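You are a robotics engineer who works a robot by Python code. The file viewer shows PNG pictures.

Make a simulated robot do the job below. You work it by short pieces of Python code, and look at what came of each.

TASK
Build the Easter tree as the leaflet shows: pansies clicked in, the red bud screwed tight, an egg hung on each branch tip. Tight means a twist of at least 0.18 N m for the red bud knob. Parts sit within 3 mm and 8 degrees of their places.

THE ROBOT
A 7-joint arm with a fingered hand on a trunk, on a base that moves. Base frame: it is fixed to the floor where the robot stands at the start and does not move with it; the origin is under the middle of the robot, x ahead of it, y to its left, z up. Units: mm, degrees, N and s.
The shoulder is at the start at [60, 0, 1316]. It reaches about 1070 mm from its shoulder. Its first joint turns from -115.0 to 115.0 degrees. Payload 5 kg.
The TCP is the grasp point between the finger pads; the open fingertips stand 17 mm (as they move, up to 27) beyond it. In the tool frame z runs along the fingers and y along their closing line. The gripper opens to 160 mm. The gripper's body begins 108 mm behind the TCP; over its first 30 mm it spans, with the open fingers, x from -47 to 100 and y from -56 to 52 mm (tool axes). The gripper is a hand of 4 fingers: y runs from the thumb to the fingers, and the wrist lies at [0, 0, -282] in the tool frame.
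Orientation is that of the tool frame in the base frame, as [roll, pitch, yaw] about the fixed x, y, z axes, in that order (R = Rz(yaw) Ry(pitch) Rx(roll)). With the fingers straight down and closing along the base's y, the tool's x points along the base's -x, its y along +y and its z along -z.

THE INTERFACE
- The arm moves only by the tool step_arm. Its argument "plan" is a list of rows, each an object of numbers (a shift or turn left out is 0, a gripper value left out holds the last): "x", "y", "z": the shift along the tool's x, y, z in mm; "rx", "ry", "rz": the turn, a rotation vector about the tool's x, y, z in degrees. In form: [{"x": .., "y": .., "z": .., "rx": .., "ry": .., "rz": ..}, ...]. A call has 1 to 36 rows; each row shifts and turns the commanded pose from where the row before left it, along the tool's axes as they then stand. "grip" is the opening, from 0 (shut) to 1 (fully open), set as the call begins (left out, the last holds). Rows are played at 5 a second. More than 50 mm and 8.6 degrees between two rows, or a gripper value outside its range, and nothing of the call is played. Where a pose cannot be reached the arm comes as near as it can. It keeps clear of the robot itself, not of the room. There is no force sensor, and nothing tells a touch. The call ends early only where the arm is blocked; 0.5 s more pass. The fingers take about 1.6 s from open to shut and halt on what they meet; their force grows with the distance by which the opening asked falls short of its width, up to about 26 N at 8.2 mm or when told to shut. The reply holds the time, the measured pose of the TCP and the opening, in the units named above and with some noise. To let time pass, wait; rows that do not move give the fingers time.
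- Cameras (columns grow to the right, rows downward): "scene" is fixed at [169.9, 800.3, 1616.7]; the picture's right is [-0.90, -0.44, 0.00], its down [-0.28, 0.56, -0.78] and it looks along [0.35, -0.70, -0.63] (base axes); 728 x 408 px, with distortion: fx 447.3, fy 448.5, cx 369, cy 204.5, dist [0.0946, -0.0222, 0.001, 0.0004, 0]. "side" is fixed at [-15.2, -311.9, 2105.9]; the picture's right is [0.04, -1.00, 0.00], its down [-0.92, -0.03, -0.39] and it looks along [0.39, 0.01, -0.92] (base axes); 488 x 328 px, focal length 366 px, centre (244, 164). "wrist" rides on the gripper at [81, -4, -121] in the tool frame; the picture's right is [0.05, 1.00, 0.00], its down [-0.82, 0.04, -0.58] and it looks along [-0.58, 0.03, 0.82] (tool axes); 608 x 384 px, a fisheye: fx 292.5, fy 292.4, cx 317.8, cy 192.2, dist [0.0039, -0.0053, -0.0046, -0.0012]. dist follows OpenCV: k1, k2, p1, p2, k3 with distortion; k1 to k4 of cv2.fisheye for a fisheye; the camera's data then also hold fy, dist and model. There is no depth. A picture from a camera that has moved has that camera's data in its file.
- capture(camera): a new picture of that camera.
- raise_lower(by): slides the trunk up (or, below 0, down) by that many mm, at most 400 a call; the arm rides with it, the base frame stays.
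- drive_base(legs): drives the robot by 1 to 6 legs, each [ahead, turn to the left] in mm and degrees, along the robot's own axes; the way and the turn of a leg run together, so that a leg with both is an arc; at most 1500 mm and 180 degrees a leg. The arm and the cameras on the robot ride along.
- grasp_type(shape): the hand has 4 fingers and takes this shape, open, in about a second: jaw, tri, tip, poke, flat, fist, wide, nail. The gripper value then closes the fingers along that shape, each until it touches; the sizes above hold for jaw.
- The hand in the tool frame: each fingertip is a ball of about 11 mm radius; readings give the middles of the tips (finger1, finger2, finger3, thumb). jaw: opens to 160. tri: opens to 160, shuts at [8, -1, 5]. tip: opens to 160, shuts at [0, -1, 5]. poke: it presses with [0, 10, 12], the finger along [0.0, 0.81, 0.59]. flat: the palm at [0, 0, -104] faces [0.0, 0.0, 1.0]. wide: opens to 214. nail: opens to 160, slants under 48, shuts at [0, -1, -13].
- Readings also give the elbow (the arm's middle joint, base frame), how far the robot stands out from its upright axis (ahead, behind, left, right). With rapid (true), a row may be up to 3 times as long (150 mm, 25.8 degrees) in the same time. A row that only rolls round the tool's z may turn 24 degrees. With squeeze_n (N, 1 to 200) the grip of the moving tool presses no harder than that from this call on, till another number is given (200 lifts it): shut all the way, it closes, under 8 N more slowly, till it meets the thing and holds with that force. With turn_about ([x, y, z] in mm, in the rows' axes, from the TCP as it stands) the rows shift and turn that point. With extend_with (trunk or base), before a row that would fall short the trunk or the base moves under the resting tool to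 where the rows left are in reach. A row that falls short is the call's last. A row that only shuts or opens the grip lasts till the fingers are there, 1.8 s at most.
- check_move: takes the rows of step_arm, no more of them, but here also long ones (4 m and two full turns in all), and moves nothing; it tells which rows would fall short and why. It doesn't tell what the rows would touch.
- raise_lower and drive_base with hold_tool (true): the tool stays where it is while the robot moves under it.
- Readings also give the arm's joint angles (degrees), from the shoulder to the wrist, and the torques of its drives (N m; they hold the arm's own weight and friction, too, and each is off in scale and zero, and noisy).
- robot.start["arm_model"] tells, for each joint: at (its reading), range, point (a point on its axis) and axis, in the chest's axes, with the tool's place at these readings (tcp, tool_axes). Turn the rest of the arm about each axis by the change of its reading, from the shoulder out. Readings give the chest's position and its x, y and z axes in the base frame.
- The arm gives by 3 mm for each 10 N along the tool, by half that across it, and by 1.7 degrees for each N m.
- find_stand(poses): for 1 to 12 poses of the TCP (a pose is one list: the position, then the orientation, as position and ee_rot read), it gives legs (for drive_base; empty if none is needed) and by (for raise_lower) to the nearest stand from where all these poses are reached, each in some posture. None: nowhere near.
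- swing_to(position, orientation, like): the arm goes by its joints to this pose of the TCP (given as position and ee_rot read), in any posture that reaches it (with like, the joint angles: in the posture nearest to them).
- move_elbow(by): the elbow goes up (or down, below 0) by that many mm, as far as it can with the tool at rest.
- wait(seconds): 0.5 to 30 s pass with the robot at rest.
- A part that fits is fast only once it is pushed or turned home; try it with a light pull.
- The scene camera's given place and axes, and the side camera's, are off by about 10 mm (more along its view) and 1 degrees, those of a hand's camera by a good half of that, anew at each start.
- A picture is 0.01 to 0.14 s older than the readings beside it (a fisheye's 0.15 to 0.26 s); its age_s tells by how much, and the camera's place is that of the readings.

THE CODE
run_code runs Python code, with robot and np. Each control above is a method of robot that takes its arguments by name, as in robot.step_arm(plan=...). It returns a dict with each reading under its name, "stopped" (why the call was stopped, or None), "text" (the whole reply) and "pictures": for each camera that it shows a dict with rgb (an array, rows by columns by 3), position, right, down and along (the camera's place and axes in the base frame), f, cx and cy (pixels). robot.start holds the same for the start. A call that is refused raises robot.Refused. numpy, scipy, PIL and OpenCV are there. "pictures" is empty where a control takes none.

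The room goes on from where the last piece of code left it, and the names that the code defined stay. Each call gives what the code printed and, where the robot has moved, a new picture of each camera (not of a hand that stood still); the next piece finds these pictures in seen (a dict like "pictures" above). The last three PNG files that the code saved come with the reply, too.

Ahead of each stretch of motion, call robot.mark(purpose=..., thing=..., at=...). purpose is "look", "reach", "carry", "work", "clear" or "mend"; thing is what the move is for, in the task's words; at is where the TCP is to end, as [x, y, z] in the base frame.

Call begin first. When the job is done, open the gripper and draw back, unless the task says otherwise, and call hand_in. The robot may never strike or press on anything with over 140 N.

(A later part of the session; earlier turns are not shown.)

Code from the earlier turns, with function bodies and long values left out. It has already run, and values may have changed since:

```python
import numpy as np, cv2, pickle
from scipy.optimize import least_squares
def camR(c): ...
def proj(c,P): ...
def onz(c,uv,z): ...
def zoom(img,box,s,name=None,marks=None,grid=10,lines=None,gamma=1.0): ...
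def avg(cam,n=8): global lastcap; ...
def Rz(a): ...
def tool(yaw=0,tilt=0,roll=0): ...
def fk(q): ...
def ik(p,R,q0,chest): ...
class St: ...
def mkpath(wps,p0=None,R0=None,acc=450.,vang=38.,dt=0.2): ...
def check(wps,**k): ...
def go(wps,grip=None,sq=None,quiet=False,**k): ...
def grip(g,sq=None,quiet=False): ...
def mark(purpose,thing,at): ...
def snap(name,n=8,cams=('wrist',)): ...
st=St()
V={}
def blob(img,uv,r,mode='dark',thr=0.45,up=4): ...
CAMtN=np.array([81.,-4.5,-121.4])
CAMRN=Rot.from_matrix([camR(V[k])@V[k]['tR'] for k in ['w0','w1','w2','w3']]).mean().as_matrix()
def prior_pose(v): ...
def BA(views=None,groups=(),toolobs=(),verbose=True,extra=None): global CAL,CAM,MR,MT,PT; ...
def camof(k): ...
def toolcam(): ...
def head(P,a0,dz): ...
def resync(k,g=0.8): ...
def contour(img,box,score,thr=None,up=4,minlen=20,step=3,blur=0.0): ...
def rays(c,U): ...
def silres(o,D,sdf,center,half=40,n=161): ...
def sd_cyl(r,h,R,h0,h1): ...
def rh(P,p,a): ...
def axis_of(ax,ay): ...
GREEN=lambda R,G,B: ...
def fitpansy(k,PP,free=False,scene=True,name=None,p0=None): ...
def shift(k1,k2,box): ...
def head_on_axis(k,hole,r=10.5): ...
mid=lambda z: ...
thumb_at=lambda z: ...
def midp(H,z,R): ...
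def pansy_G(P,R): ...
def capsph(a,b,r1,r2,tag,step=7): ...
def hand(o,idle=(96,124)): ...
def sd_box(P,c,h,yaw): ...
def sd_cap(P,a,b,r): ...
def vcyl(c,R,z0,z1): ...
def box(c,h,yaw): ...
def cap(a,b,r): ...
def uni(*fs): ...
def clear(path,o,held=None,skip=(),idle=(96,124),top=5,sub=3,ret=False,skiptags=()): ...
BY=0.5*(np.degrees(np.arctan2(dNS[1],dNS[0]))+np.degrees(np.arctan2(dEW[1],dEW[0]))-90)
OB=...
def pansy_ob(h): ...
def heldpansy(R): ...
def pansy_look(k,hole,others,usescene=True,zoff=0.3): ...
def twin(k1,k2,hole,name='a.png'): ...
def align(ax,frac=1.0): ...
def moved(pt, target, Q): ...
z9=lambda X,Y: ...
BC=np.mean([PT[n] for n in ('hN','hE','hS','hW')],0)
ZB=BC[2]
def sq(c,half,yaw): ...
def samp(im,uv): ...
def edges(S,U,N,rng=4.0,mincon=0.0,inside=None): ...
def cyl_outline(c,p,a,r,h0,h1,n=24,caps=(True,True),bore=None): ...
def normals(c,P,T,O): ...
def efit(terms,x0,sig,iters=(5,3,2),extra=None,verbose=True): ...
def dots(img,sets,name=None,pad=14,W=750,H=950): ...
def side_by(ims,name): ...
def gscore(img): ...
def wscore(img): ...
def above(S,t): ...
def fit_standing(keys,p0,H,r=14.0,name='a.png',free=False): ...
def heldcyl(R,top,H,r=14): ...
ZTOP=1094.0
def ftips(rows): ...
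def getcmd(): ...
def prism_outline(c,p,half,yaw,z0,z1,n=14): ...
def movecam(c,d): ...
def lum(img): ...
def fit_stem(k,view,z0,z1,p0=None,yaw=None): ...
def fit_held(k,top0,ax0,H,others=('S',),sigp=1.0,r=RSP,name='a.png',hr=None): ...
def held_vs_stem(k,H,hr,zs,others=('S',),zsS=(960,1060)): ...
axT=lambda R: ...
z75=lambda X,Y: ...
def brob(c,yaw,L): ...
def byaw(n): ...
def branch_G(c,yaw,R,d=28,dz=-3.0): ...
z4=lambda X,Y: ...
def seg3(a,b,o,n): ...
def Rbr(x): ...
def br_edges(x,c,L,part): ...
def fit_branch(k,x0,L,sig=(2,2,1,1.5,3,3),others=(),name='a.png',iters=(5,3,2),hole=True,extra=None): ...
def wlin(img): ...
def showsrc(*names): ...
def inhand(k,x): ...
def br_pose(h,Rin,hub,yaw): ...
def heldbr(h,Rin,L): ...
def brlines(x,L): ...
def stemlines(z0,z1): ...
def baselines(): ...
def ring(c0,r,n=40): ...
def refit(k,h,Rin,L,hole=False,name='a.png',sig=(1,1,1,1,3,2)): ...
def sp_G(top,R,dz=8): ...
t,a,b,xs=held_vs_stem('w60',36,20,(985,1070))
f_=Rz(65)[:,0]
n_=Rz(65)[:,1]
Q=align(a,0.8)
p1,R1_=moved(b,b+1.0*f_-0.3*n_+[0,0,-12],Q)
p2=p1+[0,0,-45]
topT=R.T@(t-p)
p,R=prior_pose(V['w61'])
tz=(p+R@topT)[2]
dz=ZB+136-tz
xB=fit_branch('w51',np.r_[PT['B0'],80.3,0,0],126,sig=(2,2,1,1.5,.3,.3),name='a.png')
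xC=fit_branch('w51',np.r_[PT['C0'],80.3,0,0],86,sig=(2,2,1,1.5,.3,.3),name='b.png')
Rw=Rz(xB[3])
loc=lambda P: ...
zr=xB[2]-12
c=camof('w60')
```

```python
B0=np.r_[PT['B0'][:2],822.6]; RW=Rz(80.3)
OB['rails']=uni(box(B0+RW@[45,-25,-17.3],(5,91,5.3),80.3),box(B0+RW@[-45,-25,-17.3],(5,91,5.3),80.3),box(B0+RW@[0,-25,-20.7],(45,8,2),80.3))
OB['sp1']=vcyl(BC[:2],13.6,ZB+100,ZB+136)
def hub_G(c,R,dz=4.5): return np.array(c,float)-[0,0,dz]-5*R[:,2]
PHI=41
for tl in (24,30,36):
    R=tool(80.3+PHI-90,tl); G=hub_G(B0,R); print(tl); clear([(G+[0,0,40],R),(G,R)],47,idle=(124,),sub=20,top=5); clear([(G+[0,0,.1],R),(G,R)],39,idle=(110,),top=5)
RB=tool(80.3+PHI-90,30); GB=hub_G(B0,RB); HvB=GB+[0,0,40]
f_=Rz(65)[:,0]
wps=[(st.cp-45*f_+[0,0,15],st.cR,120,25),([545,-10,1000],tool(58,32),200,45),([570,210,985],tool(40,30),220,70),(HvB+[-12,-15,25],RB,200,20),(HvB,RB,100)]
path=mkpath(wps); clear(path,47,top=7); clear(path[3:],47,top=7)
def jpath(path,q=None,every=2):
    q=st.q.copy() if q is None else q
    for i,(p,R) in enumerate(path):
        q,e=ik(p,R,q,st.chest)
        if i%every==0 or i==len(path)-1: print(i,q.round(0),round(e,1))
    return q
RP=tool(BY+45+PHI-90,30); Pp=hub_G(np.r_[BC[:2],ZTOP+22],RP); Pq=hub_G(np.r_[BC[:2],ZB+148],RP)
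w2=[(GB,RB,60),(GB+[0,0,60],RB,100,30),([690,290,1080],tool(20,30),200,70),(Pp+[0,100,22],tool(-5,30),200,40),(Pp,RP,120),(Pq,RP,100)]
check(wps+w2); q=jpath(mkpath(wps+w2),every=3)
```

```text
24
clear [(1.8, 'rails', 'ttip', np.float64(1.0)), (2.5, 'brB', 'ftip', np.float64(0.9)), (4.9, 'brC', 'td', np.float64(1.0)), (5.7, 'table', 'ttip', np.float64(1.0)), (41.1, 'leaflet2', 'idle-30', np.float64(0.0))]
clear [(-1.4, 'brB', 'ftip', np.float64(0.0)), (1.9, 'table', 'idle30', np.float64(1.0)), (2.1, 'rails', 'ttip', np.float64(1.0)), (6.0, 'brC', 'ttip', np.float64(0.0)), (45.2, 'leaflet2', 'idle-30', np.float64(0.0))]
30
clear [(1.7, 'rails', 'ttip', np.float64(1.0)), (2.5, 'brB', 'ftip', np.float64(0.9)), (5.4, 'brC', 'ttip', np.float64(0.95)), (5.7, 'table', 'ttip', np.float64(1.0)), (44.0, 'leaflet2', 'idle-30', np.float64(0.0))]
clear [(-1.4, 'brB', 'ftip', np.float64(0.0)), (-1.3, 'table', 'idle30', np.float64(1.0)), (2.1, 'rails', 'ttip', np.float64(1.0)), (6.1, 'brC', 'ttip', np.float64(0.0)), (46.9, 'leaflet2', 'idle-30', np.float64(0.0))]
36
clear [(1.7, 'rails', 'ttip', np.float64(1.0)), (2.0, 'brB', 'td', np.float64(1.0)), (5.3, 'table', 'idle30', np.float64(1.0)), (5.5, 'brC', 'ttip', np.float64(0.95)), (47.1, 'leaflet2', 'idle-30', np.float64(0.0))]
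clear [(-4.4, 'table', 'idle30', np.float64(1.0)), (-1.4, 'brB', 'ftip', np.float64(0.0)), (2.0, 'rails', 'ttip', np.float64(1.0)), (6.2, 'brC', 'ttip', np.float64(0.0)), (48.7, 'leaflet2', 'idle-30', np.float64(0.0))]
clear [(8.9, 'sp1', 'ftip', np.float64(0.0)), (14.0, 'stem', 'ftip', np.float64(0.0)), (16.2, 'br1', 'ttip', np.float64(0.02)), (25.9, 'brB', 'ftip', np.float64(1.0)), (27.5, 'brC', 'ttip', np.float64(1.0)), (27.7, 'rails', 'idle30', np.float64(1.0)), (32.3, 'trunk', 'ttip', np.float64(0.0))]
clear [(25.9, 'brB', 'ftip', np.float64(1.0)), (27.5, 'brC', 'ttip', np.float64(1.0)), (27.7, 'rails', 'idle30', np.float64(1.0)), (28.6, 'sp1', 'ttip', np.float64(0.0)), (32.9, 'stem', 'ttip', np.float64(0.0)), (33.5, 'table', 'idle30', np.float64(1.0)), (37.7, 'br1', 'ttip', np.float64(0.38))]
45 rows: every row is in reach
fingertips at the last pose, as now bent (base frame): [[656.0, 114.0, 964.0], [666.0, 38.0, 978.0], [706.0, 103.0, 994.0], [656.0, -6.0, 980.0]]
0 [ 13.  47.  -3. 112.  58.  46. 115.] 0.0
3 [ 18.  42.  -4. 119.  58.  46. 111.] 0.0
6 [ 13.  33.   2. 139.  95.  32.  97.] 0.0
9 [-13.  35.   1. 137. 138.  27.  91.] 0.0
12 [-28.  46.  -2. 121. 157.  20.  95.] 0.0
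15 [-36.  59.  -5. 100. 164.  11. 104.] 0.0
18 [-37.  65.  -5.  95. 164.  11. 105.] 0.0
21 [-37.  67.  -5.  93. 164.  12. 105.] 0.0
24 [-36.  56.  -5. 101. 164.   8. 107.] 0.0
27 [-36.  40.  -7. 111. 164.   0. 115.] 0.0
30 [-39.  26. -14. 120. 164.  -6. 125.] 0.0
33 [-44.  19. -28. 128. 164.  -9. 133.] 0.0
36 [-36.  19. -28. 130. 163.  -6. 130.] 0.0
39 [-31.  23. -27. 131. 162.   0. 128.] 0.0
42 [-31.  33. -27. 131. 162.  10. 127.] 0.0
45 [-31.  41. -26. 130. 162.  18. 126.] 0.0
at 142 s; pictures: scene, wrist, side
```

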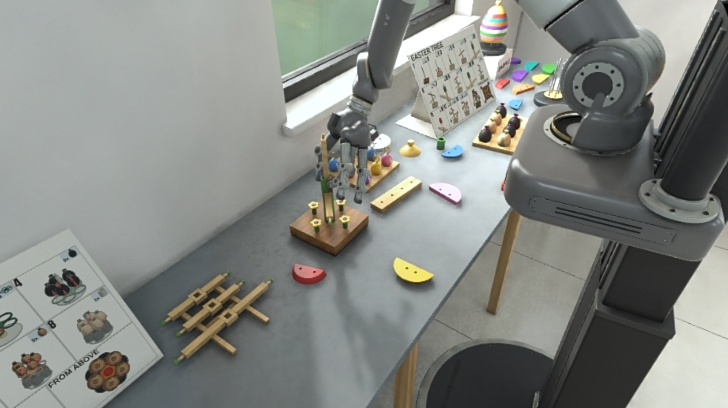

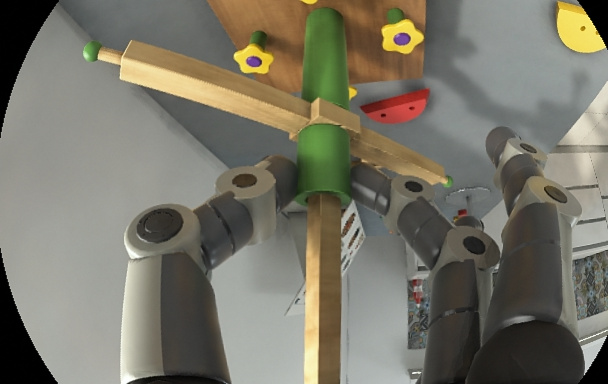

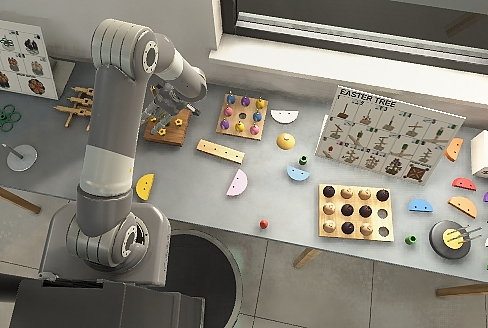

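```python
for L_ in st.log[-34:]:
    R=L_['cR']; hd=np.degrees(np.arctan2(R[1,1],R[0,1]))-90; tl=np.degrees(np.arccos(-R[2,2]))
    print(L_['time'],np.round(L_['cp']),round(hd),round(tl),L_['joint angles'],(np.array(L_['position'])-L_['cp']).round(1))
```

```text
74.5 [ 564. -178.  851.] -52 15 [15.0, 53.8, -2.4, 121.7, -142.0, 12.0, 81.9] [-0.4 -0.7 -0.4]
76.2 [ 564. -178.  851.] -52 15 [15.1, 53.8, -2.4, 121.7, -142.1, 12.1, 81.9] [-0.3 -0.9 -0.2]
79.5 [608.  23. 894.] 10 15 [10.2, 47.8, 12.3, 124.7, -140.6, 10.2, 32.6] [-2.   0.1  3.4]
80.3 [610.  23. 887.] 10 15 [10.8, 49.3, 12.9, 123.9, -141.2, 11.1, 32.3] [-1.4 -0.4  2.1]
81.1 [609.  24. 882.] 10 15 [11.2, 50.2, 13.4, 123.7, -141.7, 12.0, 32.1] [-0.5  0.6  1.5]
82.7 [610.  24. 864.] 10 15 [12.5, 52.8, 14.6, 122.6, -143.3, 14.0, 31.5] [-0.6  0.   5.6]
83.8 [610.  24. 871.] 10 15 [12.4, 52.3, 14.5, 123.0, -142.9, 13.8, 31.3] [-1.8 -0.1 -0. ]
84.6 [610.  24. 873.] 10 15 [12.2, 51.4, 14.4, 123.3, -142.5, 13.3, 31.3] [-0.7  0.7  3.1]
87.6 [809. 217. 911.] -20 36 [-17.7, 63.3, 13.4, 87.6, -101.9, 40.0, 22.8] [1.2 1.6 0.9]
89.0 [834. 208. 874.] -20 36 [-17.2, 69.5, 12.3, 80.9, -102.0, 38.2, 21.9] [-1.5  0.1 -0. ]
90.7 [834. 208. 874.] -20 36 [-17.2, 69.6, 12.4, 80.6, -101.6, 38.5, 21.7] [-1.   1.  -0.1]
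94.0 [ 658.   16. 1182.] -20 36 [6.6, 9.4, 18.5, 132.4, -79.6, 24.9, 1.0] [-5.2 -1.1 -0.2]
95.1 [ 659.   19. 1159.] -20 36 [4.8, 13.0, 17.1, 132.2, -88.6, 25.0, 10.3] [ 1.  -1.8  0.9]
97.1 [ 658.   19. 1114.] -20 36 [3.2, 19.1, 15.7, 133.4, -107.6, 26.4, 29.1] [ 0.2 -0.  -0. ]
99.2 [ 657.   17. 1004.] -20 36 [6.9, 37.6, 19.2, 131.9, -138.6, 39.7, 50.8] [ 0.8  0.1 -0.2]
101.3 [657.  17. 907.] -20 36 [7.0, 53.5, 18.1, 126.8, -153.4, 50.1, 56.8] [-1.   0.3  1.6]
102.8 [657.  17. 907.] -20 36 [7.0, 53.6, 18.1, 126.8, -153.3, 50.0, 56.8] [ 0.4 -0.3 -0.9]
104.1 [616.  32. 935.] -20 36 [4.9, 48.6, 19.6, 134.2, -152.1, 53.0, 58.9] [1.3 1.  0.6]
111.5 [654. 348. 848.] 80 22 [-18.4, 64.3, 9.3, 91.9, 35.9, 18.6, 168.2] [ 0.8 -0.7  0.2]
112.8 [653. 346. 823.] 80 22 [-20.8, 67.2, 6.0, 90.1, 46.6, 19.4, 158.3] [0.5 0.4 0. ]
114.1 [653. 346. 823.] 80 22 [-20.8, 67.2, 6.0, 90.1, 46.6, 19.4, 158.4] [0.6 0.6 0.2]
115.4 [653. 346. 868.] 80 22 [-25.6, 61.3, -0.3, 93.7, 51.7, 25.0, 154.7] [ 0.2  0.8 -0.4]
118.9 [ 681.  -10. 1115.] -232 23 [3.5, 42.5, -7.8, 84.1, -4.7, 86.9, 97.2] [-2.  -0.6 -0.4]
120.0 [ 682.  -10. 1089.] -231 23 [3.3, 44.8, -7.8, 84.3, -3.2, 84.0, 97.3] [0.4 0.2 0.3]
121.6 [ 682.  -10. 1059.] -231 23 [3.4, 47.4, -7.7, 84.6, -1.2, 80.6, 97.5] [-1.3  0.2  0. ]
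124.3 [682. -10. 938.] -231 21 [2.8, 58.6, -7.5, 83.5, 5.5, 66.8, 99.2] [-0.8 -0.5 -0.2]
126.1 [684. -12. 913.] -231 21 [4.0, 61.4, -6.1, 81.8, 5.1, 65.1, 100.0] [-1.5 -0.3 -0.3]
127.1 [684. -12. 913.] -231 21 [4.0, 61.4, -6.1, 81.8, 5.1, 65.1, 100.0] [-1.5 -0.1 -0.3]
130.5 [ 472. -390.  874.] 65 34 [52.9, 68.5, -14.0, 82.9, 26.2, 73.8, 89.1] [ 0.2 -0.8 -1.7]
132.4 [ 510. -391.  832.] 65 34 [51.0, 75.5, -13.3, 74.5, 28.0, 73.6, 92.2] [ 1.3  0.  -0.6]
133.5 [ 511. -391.  832.] 65 34 [50.9, 75.5, -13.4, 74.4, 28.0, 73.6, 92.4] [ 0.6 -0.  -0.2]
137.4 [ 660.   13. 1135.] 65 34 [7.8, 25.8, -9.6, 115.4, 40.0, 56.6, 132.2] [-0.5 -1.6 -1.9]
139.6 [ 661.   13. 1078.] 65 35 [10.6, 33.1, -6.7, 114.6, 45.6, 53.3, 127.0] [-1.1  1.  -0.7]
141.8 [661.  13. 966.] 65 35 [13.6, 47.1, -3.0, 111.9, 58.1, 45.9, 114.8] [0.5 0.2 1.2]
at 142 s; pictures: none, as the robot has not moved
```

```python
mark('clear','short spacer',wps[0][0])
grip(47.5/160,quiet=True)
mark('reach','long branch 2',GB)
go(wps)
snap('w63',8,cams=('wrist','scene','side'))
snap('w63',8)
xB1=fit_branch('w63',np.r_[B0,80.3,0,0],126,sig=(3,3,1,1.5,.3,.3),name='a.png',iters=(7,5,3,2))
zoom(V['w63_scene']['rgb'],(285,125,385,260),7,'b.png',lines=[proj(CAM['S'],l) for l in brlines(np.r_[BC[:2],ZB+100,123,0,0],126)+[ring(np.r_[BC[:2],ZB+136],13.6)]])
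```

```text
t 147.2 stopped None pos [708.0, 367.4, 861.7] cmd [705.8 367.1 862.4] dp [ 2.2  0.3 -0.7] drot [0.2 0.  0.2]
  open 47.2 tip tips [[30.8, 124.2, -15.5], [-0.3, 34.1, 6.5], [-29.8, 124.9, -15.0], [0.5, -35.5, 3.7]]
  q [-41.6, 63.6, -11.3, 95.6, 141.4, 12.7, 131.3] tau [1.57, -44.84, -0.64, -5.24, 0.15, 0.96, 0.07] elbow [406.0, 233.6, 1452.8] chest [70.1, 0.3, 1315.4]
fit [710.93 369.2  821.18  80.73   0.56  -0.3 ] sd [0.23 0.18 0.23 0.15 0.17 0.25] [(80, 0.16), (22, 0.2)]
at 147 s; pictures: scene, wrist, side, a.png, b.png
```

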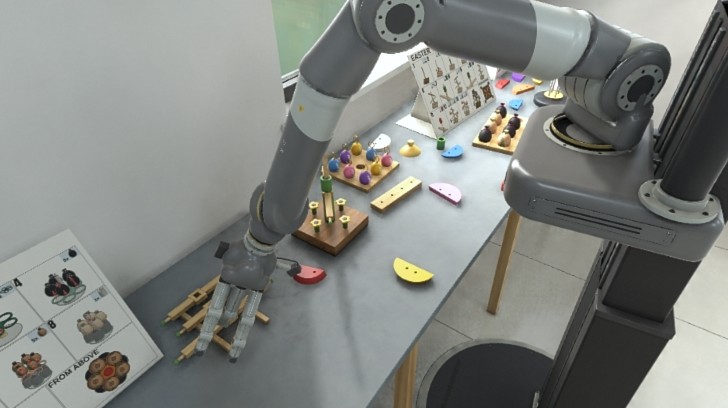

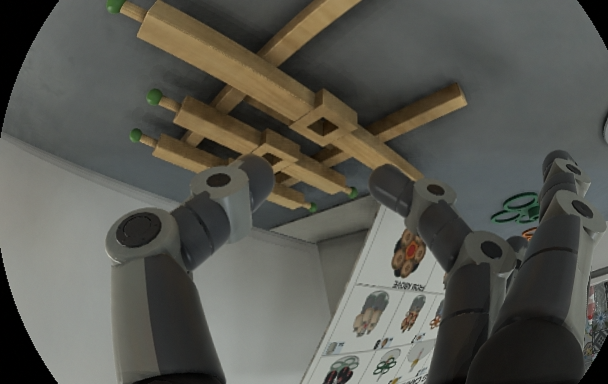

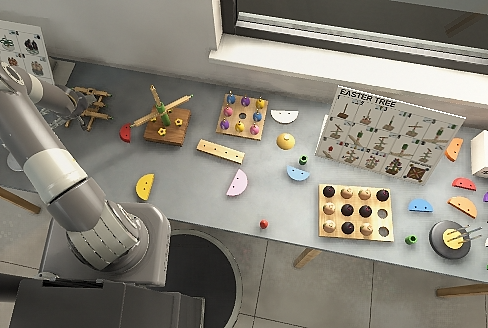

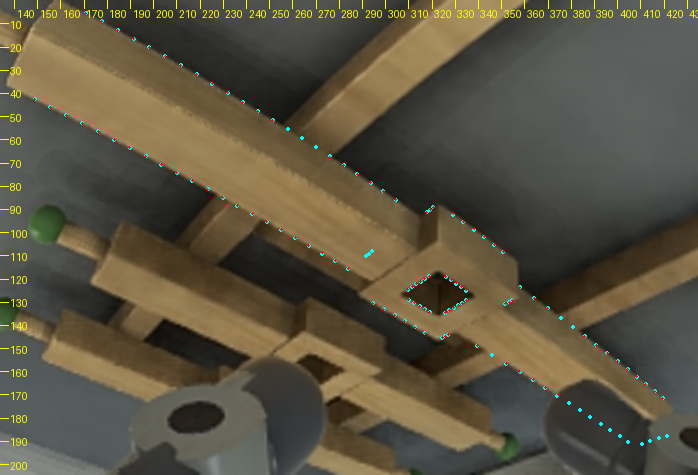

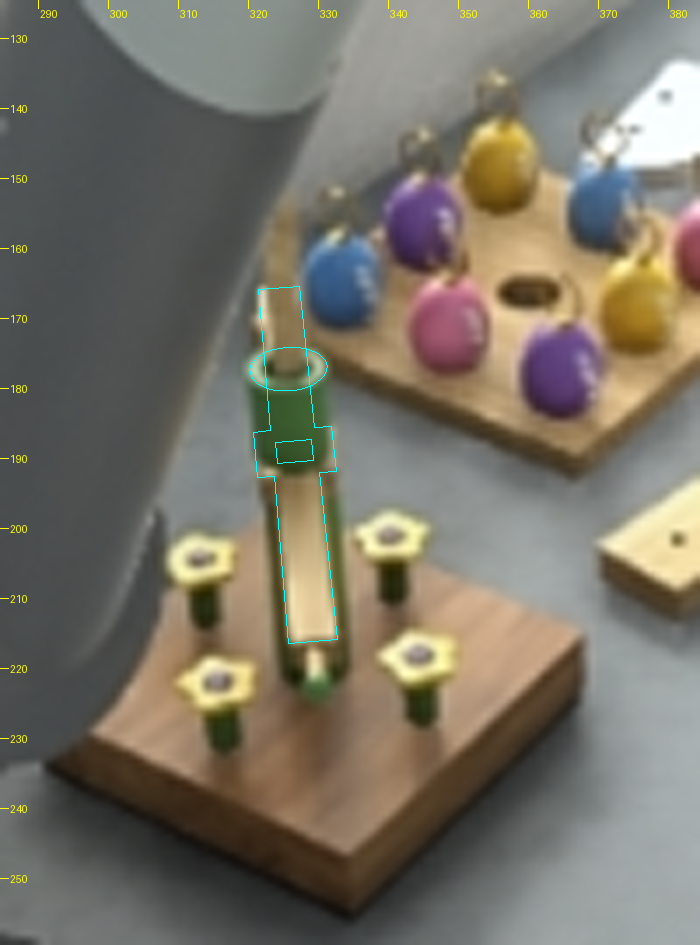

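```python
p,R=prior_pose(V['w63']); d=hub_G(xB1[:3],RB,dz=4.0)-p; print(d)
Gc=st.cp+d
mark('reach','long branch 2',Gc)
go([(Gc+[0,0,24],RB,60,5),(Gc,RB,40)])
snap('w64',8)
xB2=fit_branch('w64',xB1,126,sig=(3,3,2,1.5,.5,.5),name='a.png',iters=(7,5,3,2))
def balls_in(k,x):
    p,R=prior_pose(V[k]); T=V[k]['tips']; return [(Rbr(x).T@(p+R@T[i]-x[:3])).round(1) for i in (1,3)]
print(balls_in('w64',xB2)); zoom(V['w64']['rgb'],(200,100,440,260),5,'b.png',grid=20)
```

```text
[  1.84222922   0.73087969 -40.83664496]
t 148.5 stopped None pos [709.1, 368.5, 824.9] cmd [707.7 367.9 821.6] dp [1.4 0.6 3.3] drot [ 0.16 -0.26  0.1 ]
  open 47.5 tip tips [[30.8, 124.2, -15.5], [-0.3, 34.1, 6.5], [-29.8, 124.9, -15.0], [0.5, -35.5, 3.7]]
  q [-42.8, 69.1, -12.9, 92.0, 143.1, 14.9, 130.7] tau [1.42, -40.2, -0.33, -4.11, 0.11, 0.72, 0.18] elbow [408.1, 247.8, 1417.6] chest [68.6, 1.2, 1315.6]
fit [711.57 370.18 819.68  81.08   0.54  -0.68] sd [0.29 0.22 0.19 0.18 0.13 0.28] [(75, 0.14), (22, 0.18)]
[array([25.8, 22.5, -1.4]), array([-28.6, -21. ,   0.6])]
at 149 s; pictures: scene, wrist, side, a.png, b.png
```

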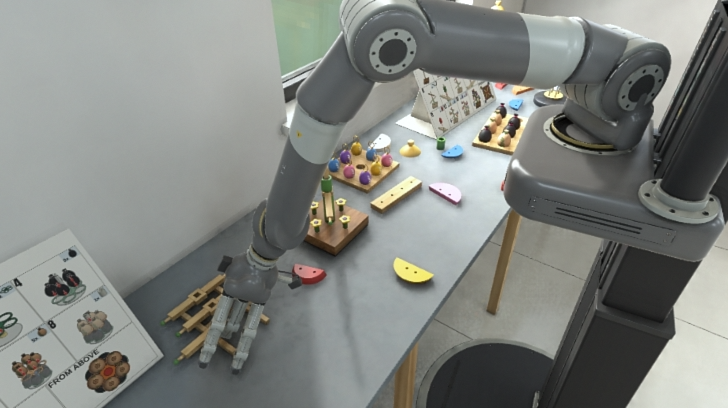

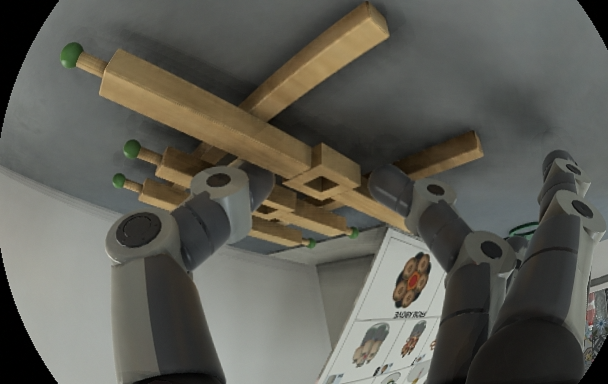

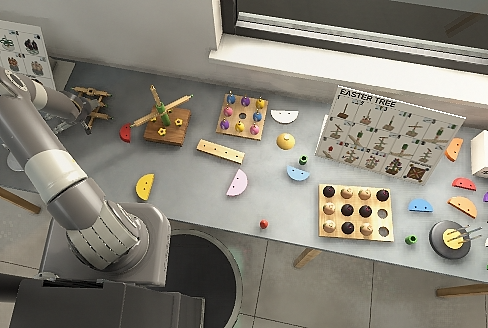

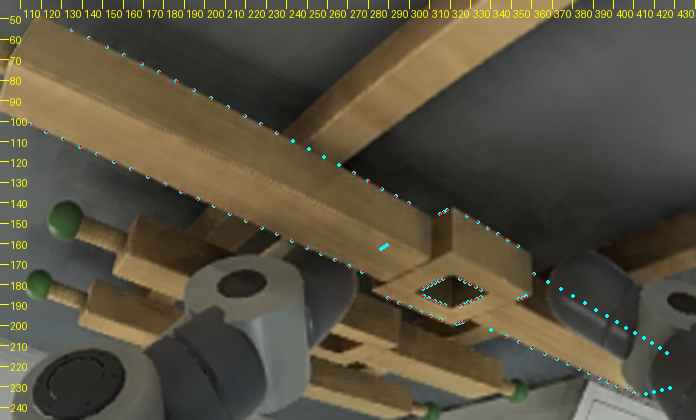

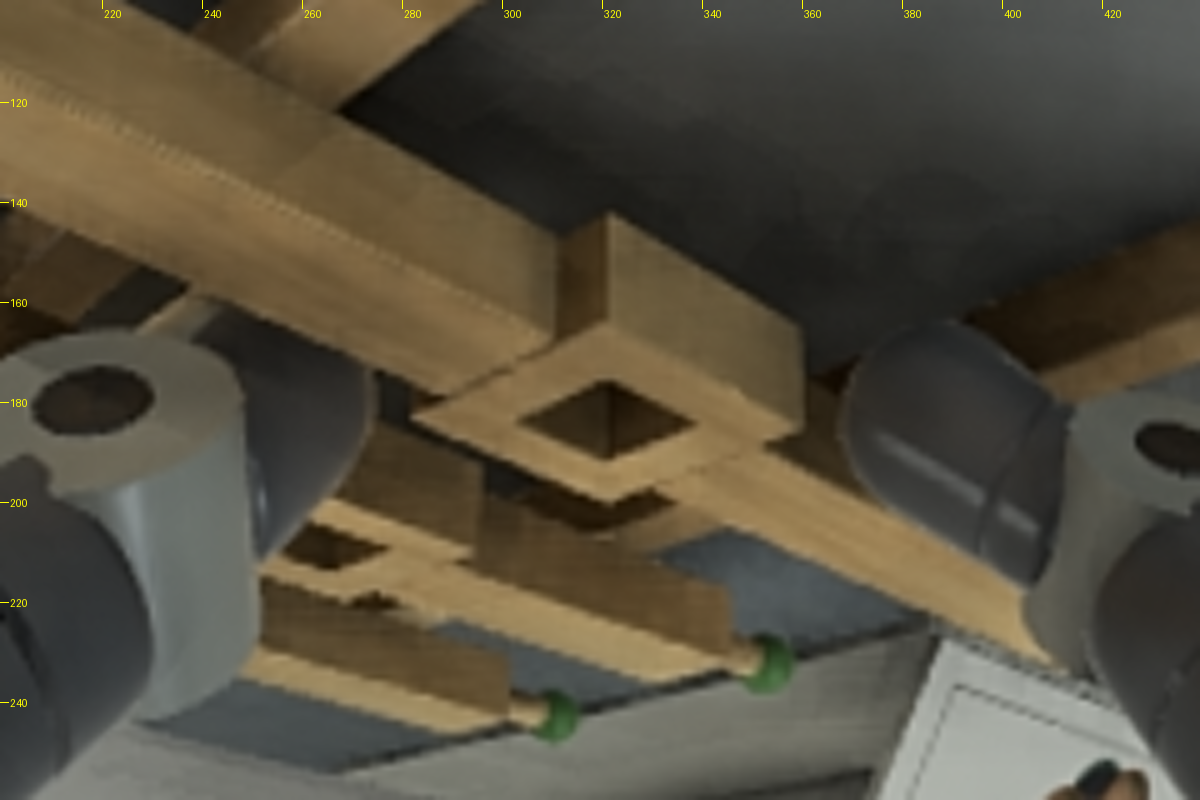

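```python
def gfeat(q):
    p,R,pts,axs=fk(np.array(q,float)); g=np.array([0,0,-1.]); F={}
    for j in (1,2,3,5):
        pp=[pts[3],pts[5],p,p+R@[100,0,0]] if j<3 else [pts[5],p,p+R@[100,0,0]] if j==3 else [p,p+R@[100,0,0]]
        F[j]=[axs[j]@np.cross(x-pts[j],g)/1000 for x in pp]+[1]
    return F,p,pts,axs
FE=[gfeat(L_['joint angles'])[0] for L_ in st.log]; TQ=np.array([L_['joint torques'] for L_ in st.log]); GC={}
for j in (1,2,3,5):
    A=np.array([f[j] for f in FE]); s=least_squares(lambda w:A@w-TQ[:,j],np.zeros(A.shape[1]),loss='soft_l1',f_scale=0.3 if j<3 else 0.1); GC[j]=s.x
    r=TQ[:,j]-A@s.x; print(j+1,s.x.round(1),'mad',np.median(np.abs(r)).round(2),r[-14:].round(2))
def force(L_=None):
    L_=st.log[-1] if L_ is None else L_
    F,p,pts,axs=gfeat(L_['joint angles']); r={j:L_['joint torques'][j]-np.dot(F[j],GC[j]) for j in GC}
    return {j+1:(round(r[j],2),round(-r[j]/(axs[j]@np.cross(p-pts[j],[0,0,1.])/1000),1)) for j in GC}
print(force())
tc=toolcam(); C_,Rr_,T_=hand(47.5,(124,))
def sph_outline(c,P,r,n=40):
    v=P-c['position']; d=np.linalg.norm(v); v/=d; e1=np.cross(v,[0,1,0.3]); e1/=np.linalg.norm(e1); e2=np.cross(v,e1); t=np.linspace(0,2*np.pi,n)
    return proj(c,P-v*r*r/d+r*np.sqrt(1-r*r/d/d)*(np.outer(np.cos(t),e1)+np.outer(np.sin(t),e2)))
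Ls=[sph_outline(tc,c_,r_) for c_,r_,t_ in zip(C_,Rr_,T_) if t_ in('ttip','td','ftip','fd')]
zoom(V['w63']['rgb'],(160,130,480,260),4.8,'a.png',grid=20,lines=Ls,gamma=0.7)
zoom(V['w64']['rgb'],(170,120,310,250),8,'b.png',grid=20,gamma=0.6)
side_by([zoom(V['w63_side']['rgb'],(50,70,125,140),10,gamma=0.7),zoom(avg('side',4)['rgb'],(50,70,125,140),10,gamma=0.7)],'c.png')
```

```text
2 [-50.1 -34.1  -8.8  -2.4  -0.7] mad 0.4 [-0.43 -0.16  1.66  0.12  0.34 -0.18 -0.18  0.78 -1.02  0.3   0.83  0.   -0.21  4.97]
3 [-129.7  -17.    -7.5   -2.     2.3] mad 0.22 [-0.26 -1.62 -0.16 -0.14 -0.13 -0.09 -0.25 -0.11 -0.09  0.1   0.48  0.04  0.15  1.05]
4 [-21.6  -6.9   0.8   0.4] mad 0.22 [-0.11 -0.55  0.19  0.1   0.16  0.37  0.12 -0.15  0.49 -0.25  0.52 -0.21  0.12  0.9 ]
6 [-7.7  0.4  0.1] mad 0.09 [ 0.07 -0.86  0.01 -0.02  0.02  0.05 -0.03 -0.01  0.24  0.05 -0.11  0.09  0.17 -0.08]
{2: (np.float64(4.97), np.float64(7.4)), 3: (np.float64(1.05), np.float64(9.0)), 4: (np.float64(0.9), np.float64(3.0)), 6: (np.float64(-0.08), np.float64(0.8))}
at 149 s; pictures: a.png, b.png, c.png
```

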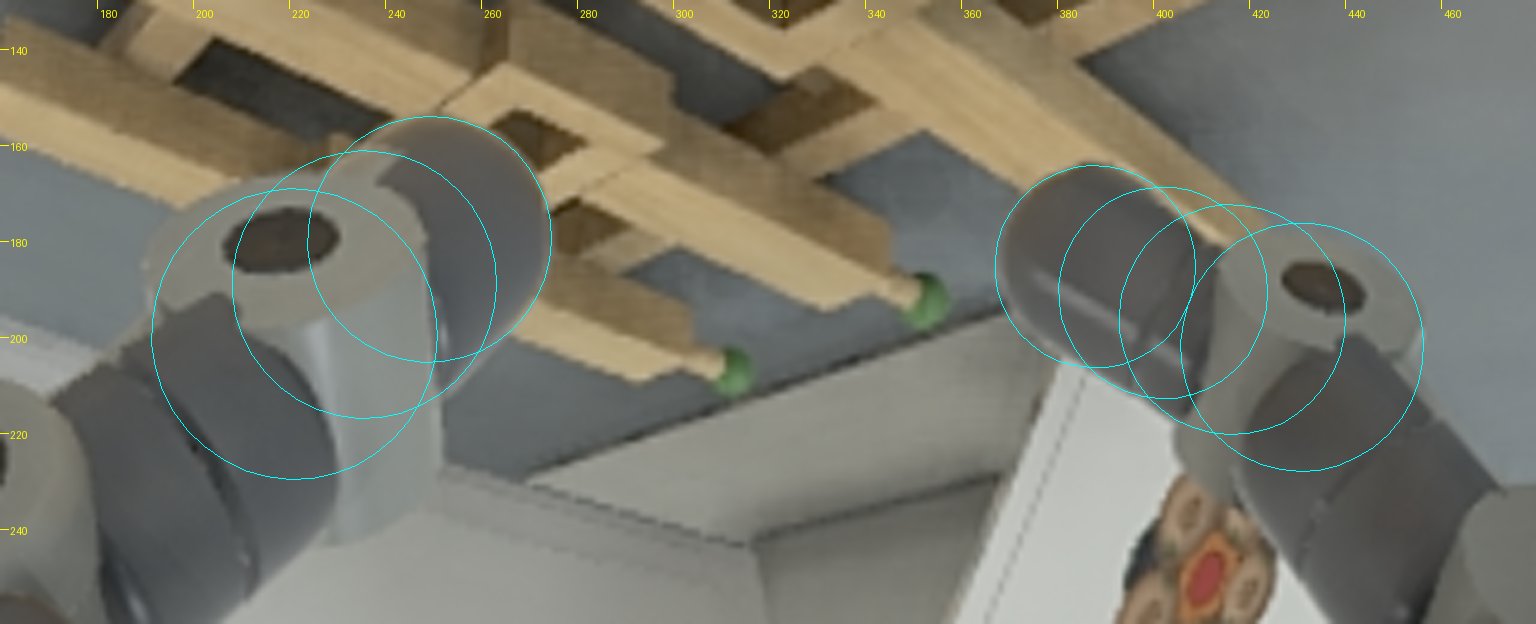

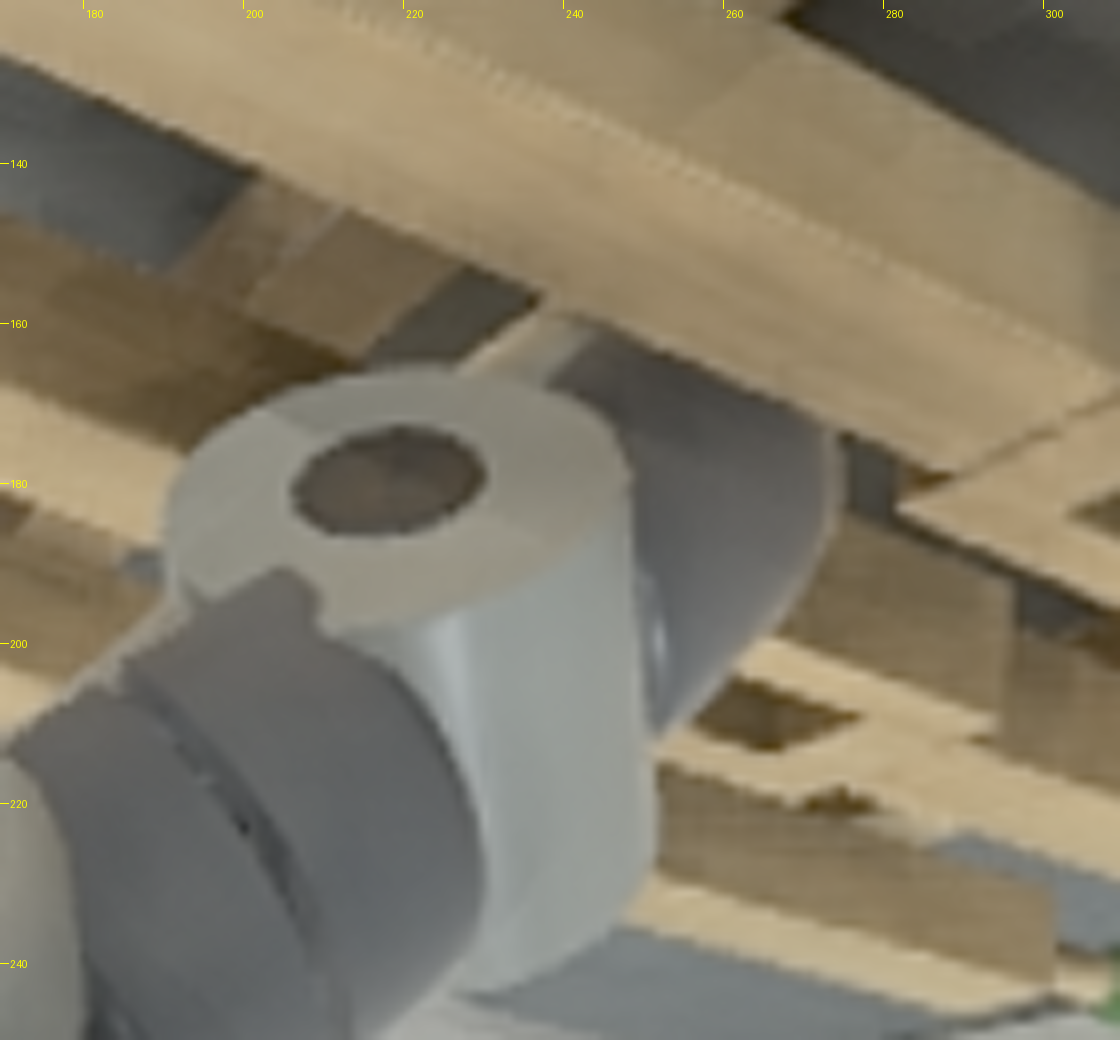

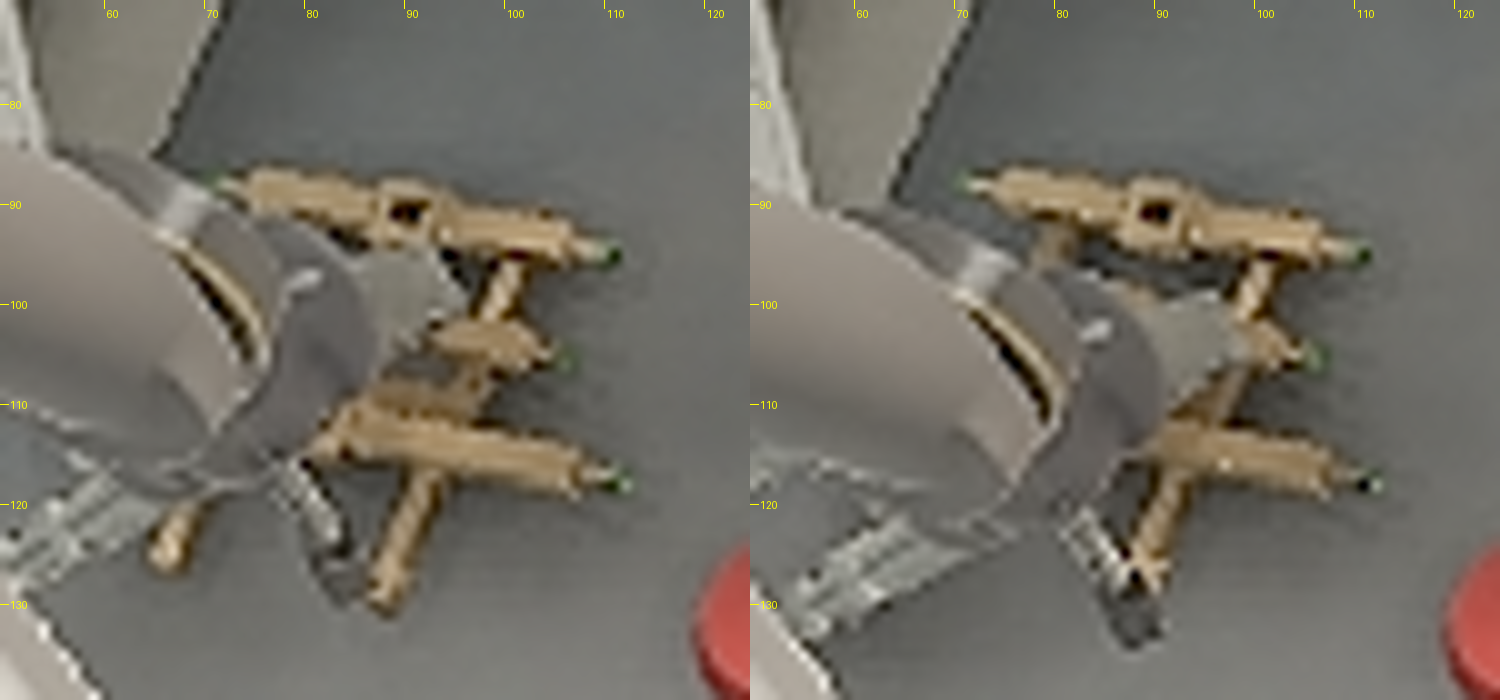

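```python
def cylpts(y,z,h,r,sgn,n=180):
    t=np.linspace(0,2*np.pi,n); return np.c_[np.full(n,sgn*h),y+r*np.cos(t),z+r*np.sin(t)]
near=np.array([(190,186),(194,177),(203,170.5),(215,166),(228,165.3),(240,168.3),(246.5,174),(248.7,181),(244,189.5),(232,196),(215,198.3)]); far=np.array([(251.7,222),(250,229),(246,236),(238,241.5),(231,243.5)])
def res(x):
    A=proj(tc,cylpts(*x,1,720)); B=proj(tc,cylpts(*x,-1,720))
    return np.r_[[np.linalg.norm(A-u,axis=1).min() for u in near],[np.linalg.norm(B-u,axis=1).min() for u in far],proj(tc,[x[2],x[0],x[1]])[0]-[218,179.7]]
s=least_squares(res,[-46.5,-14,14,13],diff_step=1e-2); print(s.x.round(1),np.abs(s.fun).round(1)); TK=s.x
near2=np.array([(413.5,186),(417,180.5),(427,178.7),(440,182),(451,189),(456,197)]); far2=np.array([(404.3,218),(406,226),(412,232)])
def res2(x):
    A=proj(tc,cylpts(*x,1,720)); B=proj(tc,cylpts(*x,-1,720))
    return np.r_[[np.linalg.norm(A-u,axis=1).min() for u in near2],[np.linalg.norm(B-u,axis=1).min() for u in far2],proj(tc,[x[2],x[0],x[1]])[0]-[435.3,189.3]]
s=least_squares(res2,[55,-7,12,11],diff_step=1e-2); print(s.x.round(1),np.abs(s.fun).round(1)); FK_=s.x
p,R=prior_pose(V['w64'])
for back in (0,1.5,3):
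    v=xB2[:3]-camof('w64')['position']; v/=np.linalg.norm(v); hb=xB2[:3]-back*v
    fB=brob(hb,xB2[3],126); fC=brob(hb+Rz(xB2[3])@[0,-50.4,0],xB2[3],86)
    Pk=p+np.r_[cylpts(*TK,1),cylpts(*TK,-1)]@R.T; dB=fB(Pk); dC=fC(Pk)
    print(back,hb.round(1),'knuckle-B',dB.min().round(1),(Rz(xB2[3]).T@(Pk[dB.argmin()]-hb)).round(1),'knuckle-C',dC.min().round(1),'caps B',(fB(p+C_@R.T)-Rr_).min().round(1),T_[(fB(p+C_@R.T)-Rr_).argmin()],'caps C',(fC(p+C_@R.T)-Rr_).min().round(1))
```

```text
[-44.9 -17.7  12.6  12.9] [0.3 0.4 0.1 0.6 0.6 0.3 0.4 0.4 1.2 0.8 0.2 0.6 1.3 0.2 0.3 0.1 0.9 1.1]
[ 52.5 -11.9  10.2  10.4] [0.3 0.  0.2 0.5 0.5 0.8 0.2 0.2 0.1 0.6 1.1]
0 [711.6 370.2 819.7] knuckle-B 4.4 [-40.6 -10.3   3.7] knuckle-C 16.9 caps B 1.2 ttip caps C 7.2
1.5 [710.5 369.4 820.4] knuckle-B 4.4 [-39.3 -10.6   3.5] knuckle-C 15.8 caps B 2.2 ttip caps C 6.2
3 [709.4 368.7 821. ] knuckle-B 4.4 [-37.9 -10.6   3.6] knuckle-C 14.8 caps B 2.3 ftip caps C 5.1
at 149 s; pictures: none, as the robot has not moved
```

```python
for i in range(3):
    r=robot.capture(camera='wrist'); c=r['pictures']['wrist']; Rc=camR(c).T@CAMRN; print(r['text'][:400]); print((c['position']-Rc@CAMtN).round(1))
C0=np.r_[PT['C0'][:2],822.6]
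for k in('w63','w64'):
    print(k,V[k]['tp'],prior_pose(V[k])[0].round(1))
    c=camof(k)
    for n in ('B','C','D'):
        for e in '12':
            u=proj(c,PT[n+e])[0]
            if 5<u[0]<600 and 5<u[1]<380:
                b=blob(V[k]['rgb'],u,5*292/np.linalg.norm(PT[n+e]-c['position']),'green'); print(n+e,PT[n+e].round(1),u.round(1),None if b is None else (b-u).round(1))
zoom(V['w64']['rgb'],(330,130,490,260),8,'b.png',grid=20,gamma=0.6)
```

```text
taken
[707.4 368.1 824. ]
taken
[707.4 368.1 824. ]
taken
[707.4 368.1 824. ]
w63 [708.  367.4 861.7] [706.9 367.2 862.3]
B1 [729.  491.7 817.6] [425.8 189.9] [-3.  -1.6]
C1 [771.7 443.8 817.6] [352.6 191.6] [0.3 2.1]
C2 [742.8 274.6 817.6] [154.9  95.6] [-1.8  1.6]
D1 [821.1 435.5 817.6] [312.7 206.4] [-0.   1.5]
D2 [792.3 266.5 817.6] [136.6 134.3] [-2.1  1.5]
w64 [709.1 368.5 824.9] [708.1 368.2 823.7]
B1 [729.  491.7 817.6] [431.4 231.9] [-13.5  13.9]
B2 [687.5 243.1 817.6] [66.8 57.8] [ 2.1 -2.3]
C1 [771.7 443.8 817.6] [353.3 234. ] [0.5 0.2]
C2 [742.8 274.6 817.6] [130.  150.3] [ 0.3 -0.1]
D1 [821.1 435.5 817.6] [310.9 244.3] [ 0.4 -0.2]
D2 [792.3 266.5 817.6] [118.1 181.6] [-0.1 -0.1]
at 149 s; pictures: b.png
```

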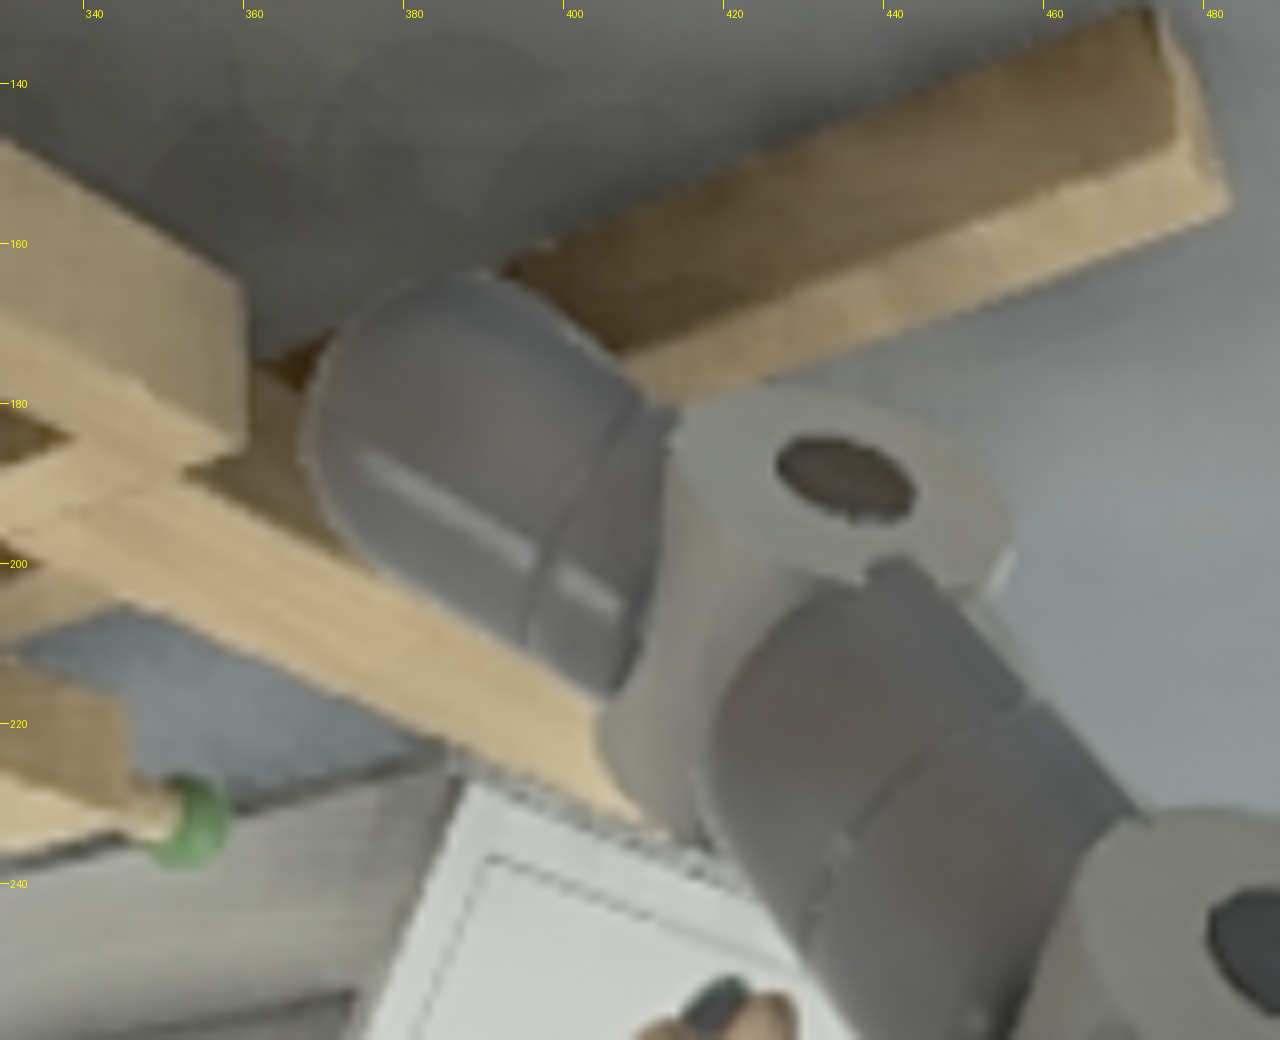

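```python
x0=np.r_[B0,80.3,0,0]; print(balls_in('w64',x0))
def brwire(x,L):
    R=Rbr(x); out=[]
    for l in brlines(x,L):
        d=np.concatenate([np.linspace(a,b,8) for a,b in zip(l[:-1],l[1:])]); out+=[d,d-12*R[:,2]]
    return [out[0],out[2],out[3]]
for k,nm in(('w63','a.png'),('w64','b.png')):
    c=camof(k)
    zoom(V[k]['rgb'],(50,0,450,260),3.9,nm,grid=20,gamma=0.7,lines=[proj(c,l) for l in brwire(x0,126)+brwire(np.r_[C0,80.3,0,0],86)[:2]])
```

```text
[array([27.8, 19.6, -4.3]), array([-26. , -24.6,  -2.3])]
at 149 s; pictures: a.png, b.png
```

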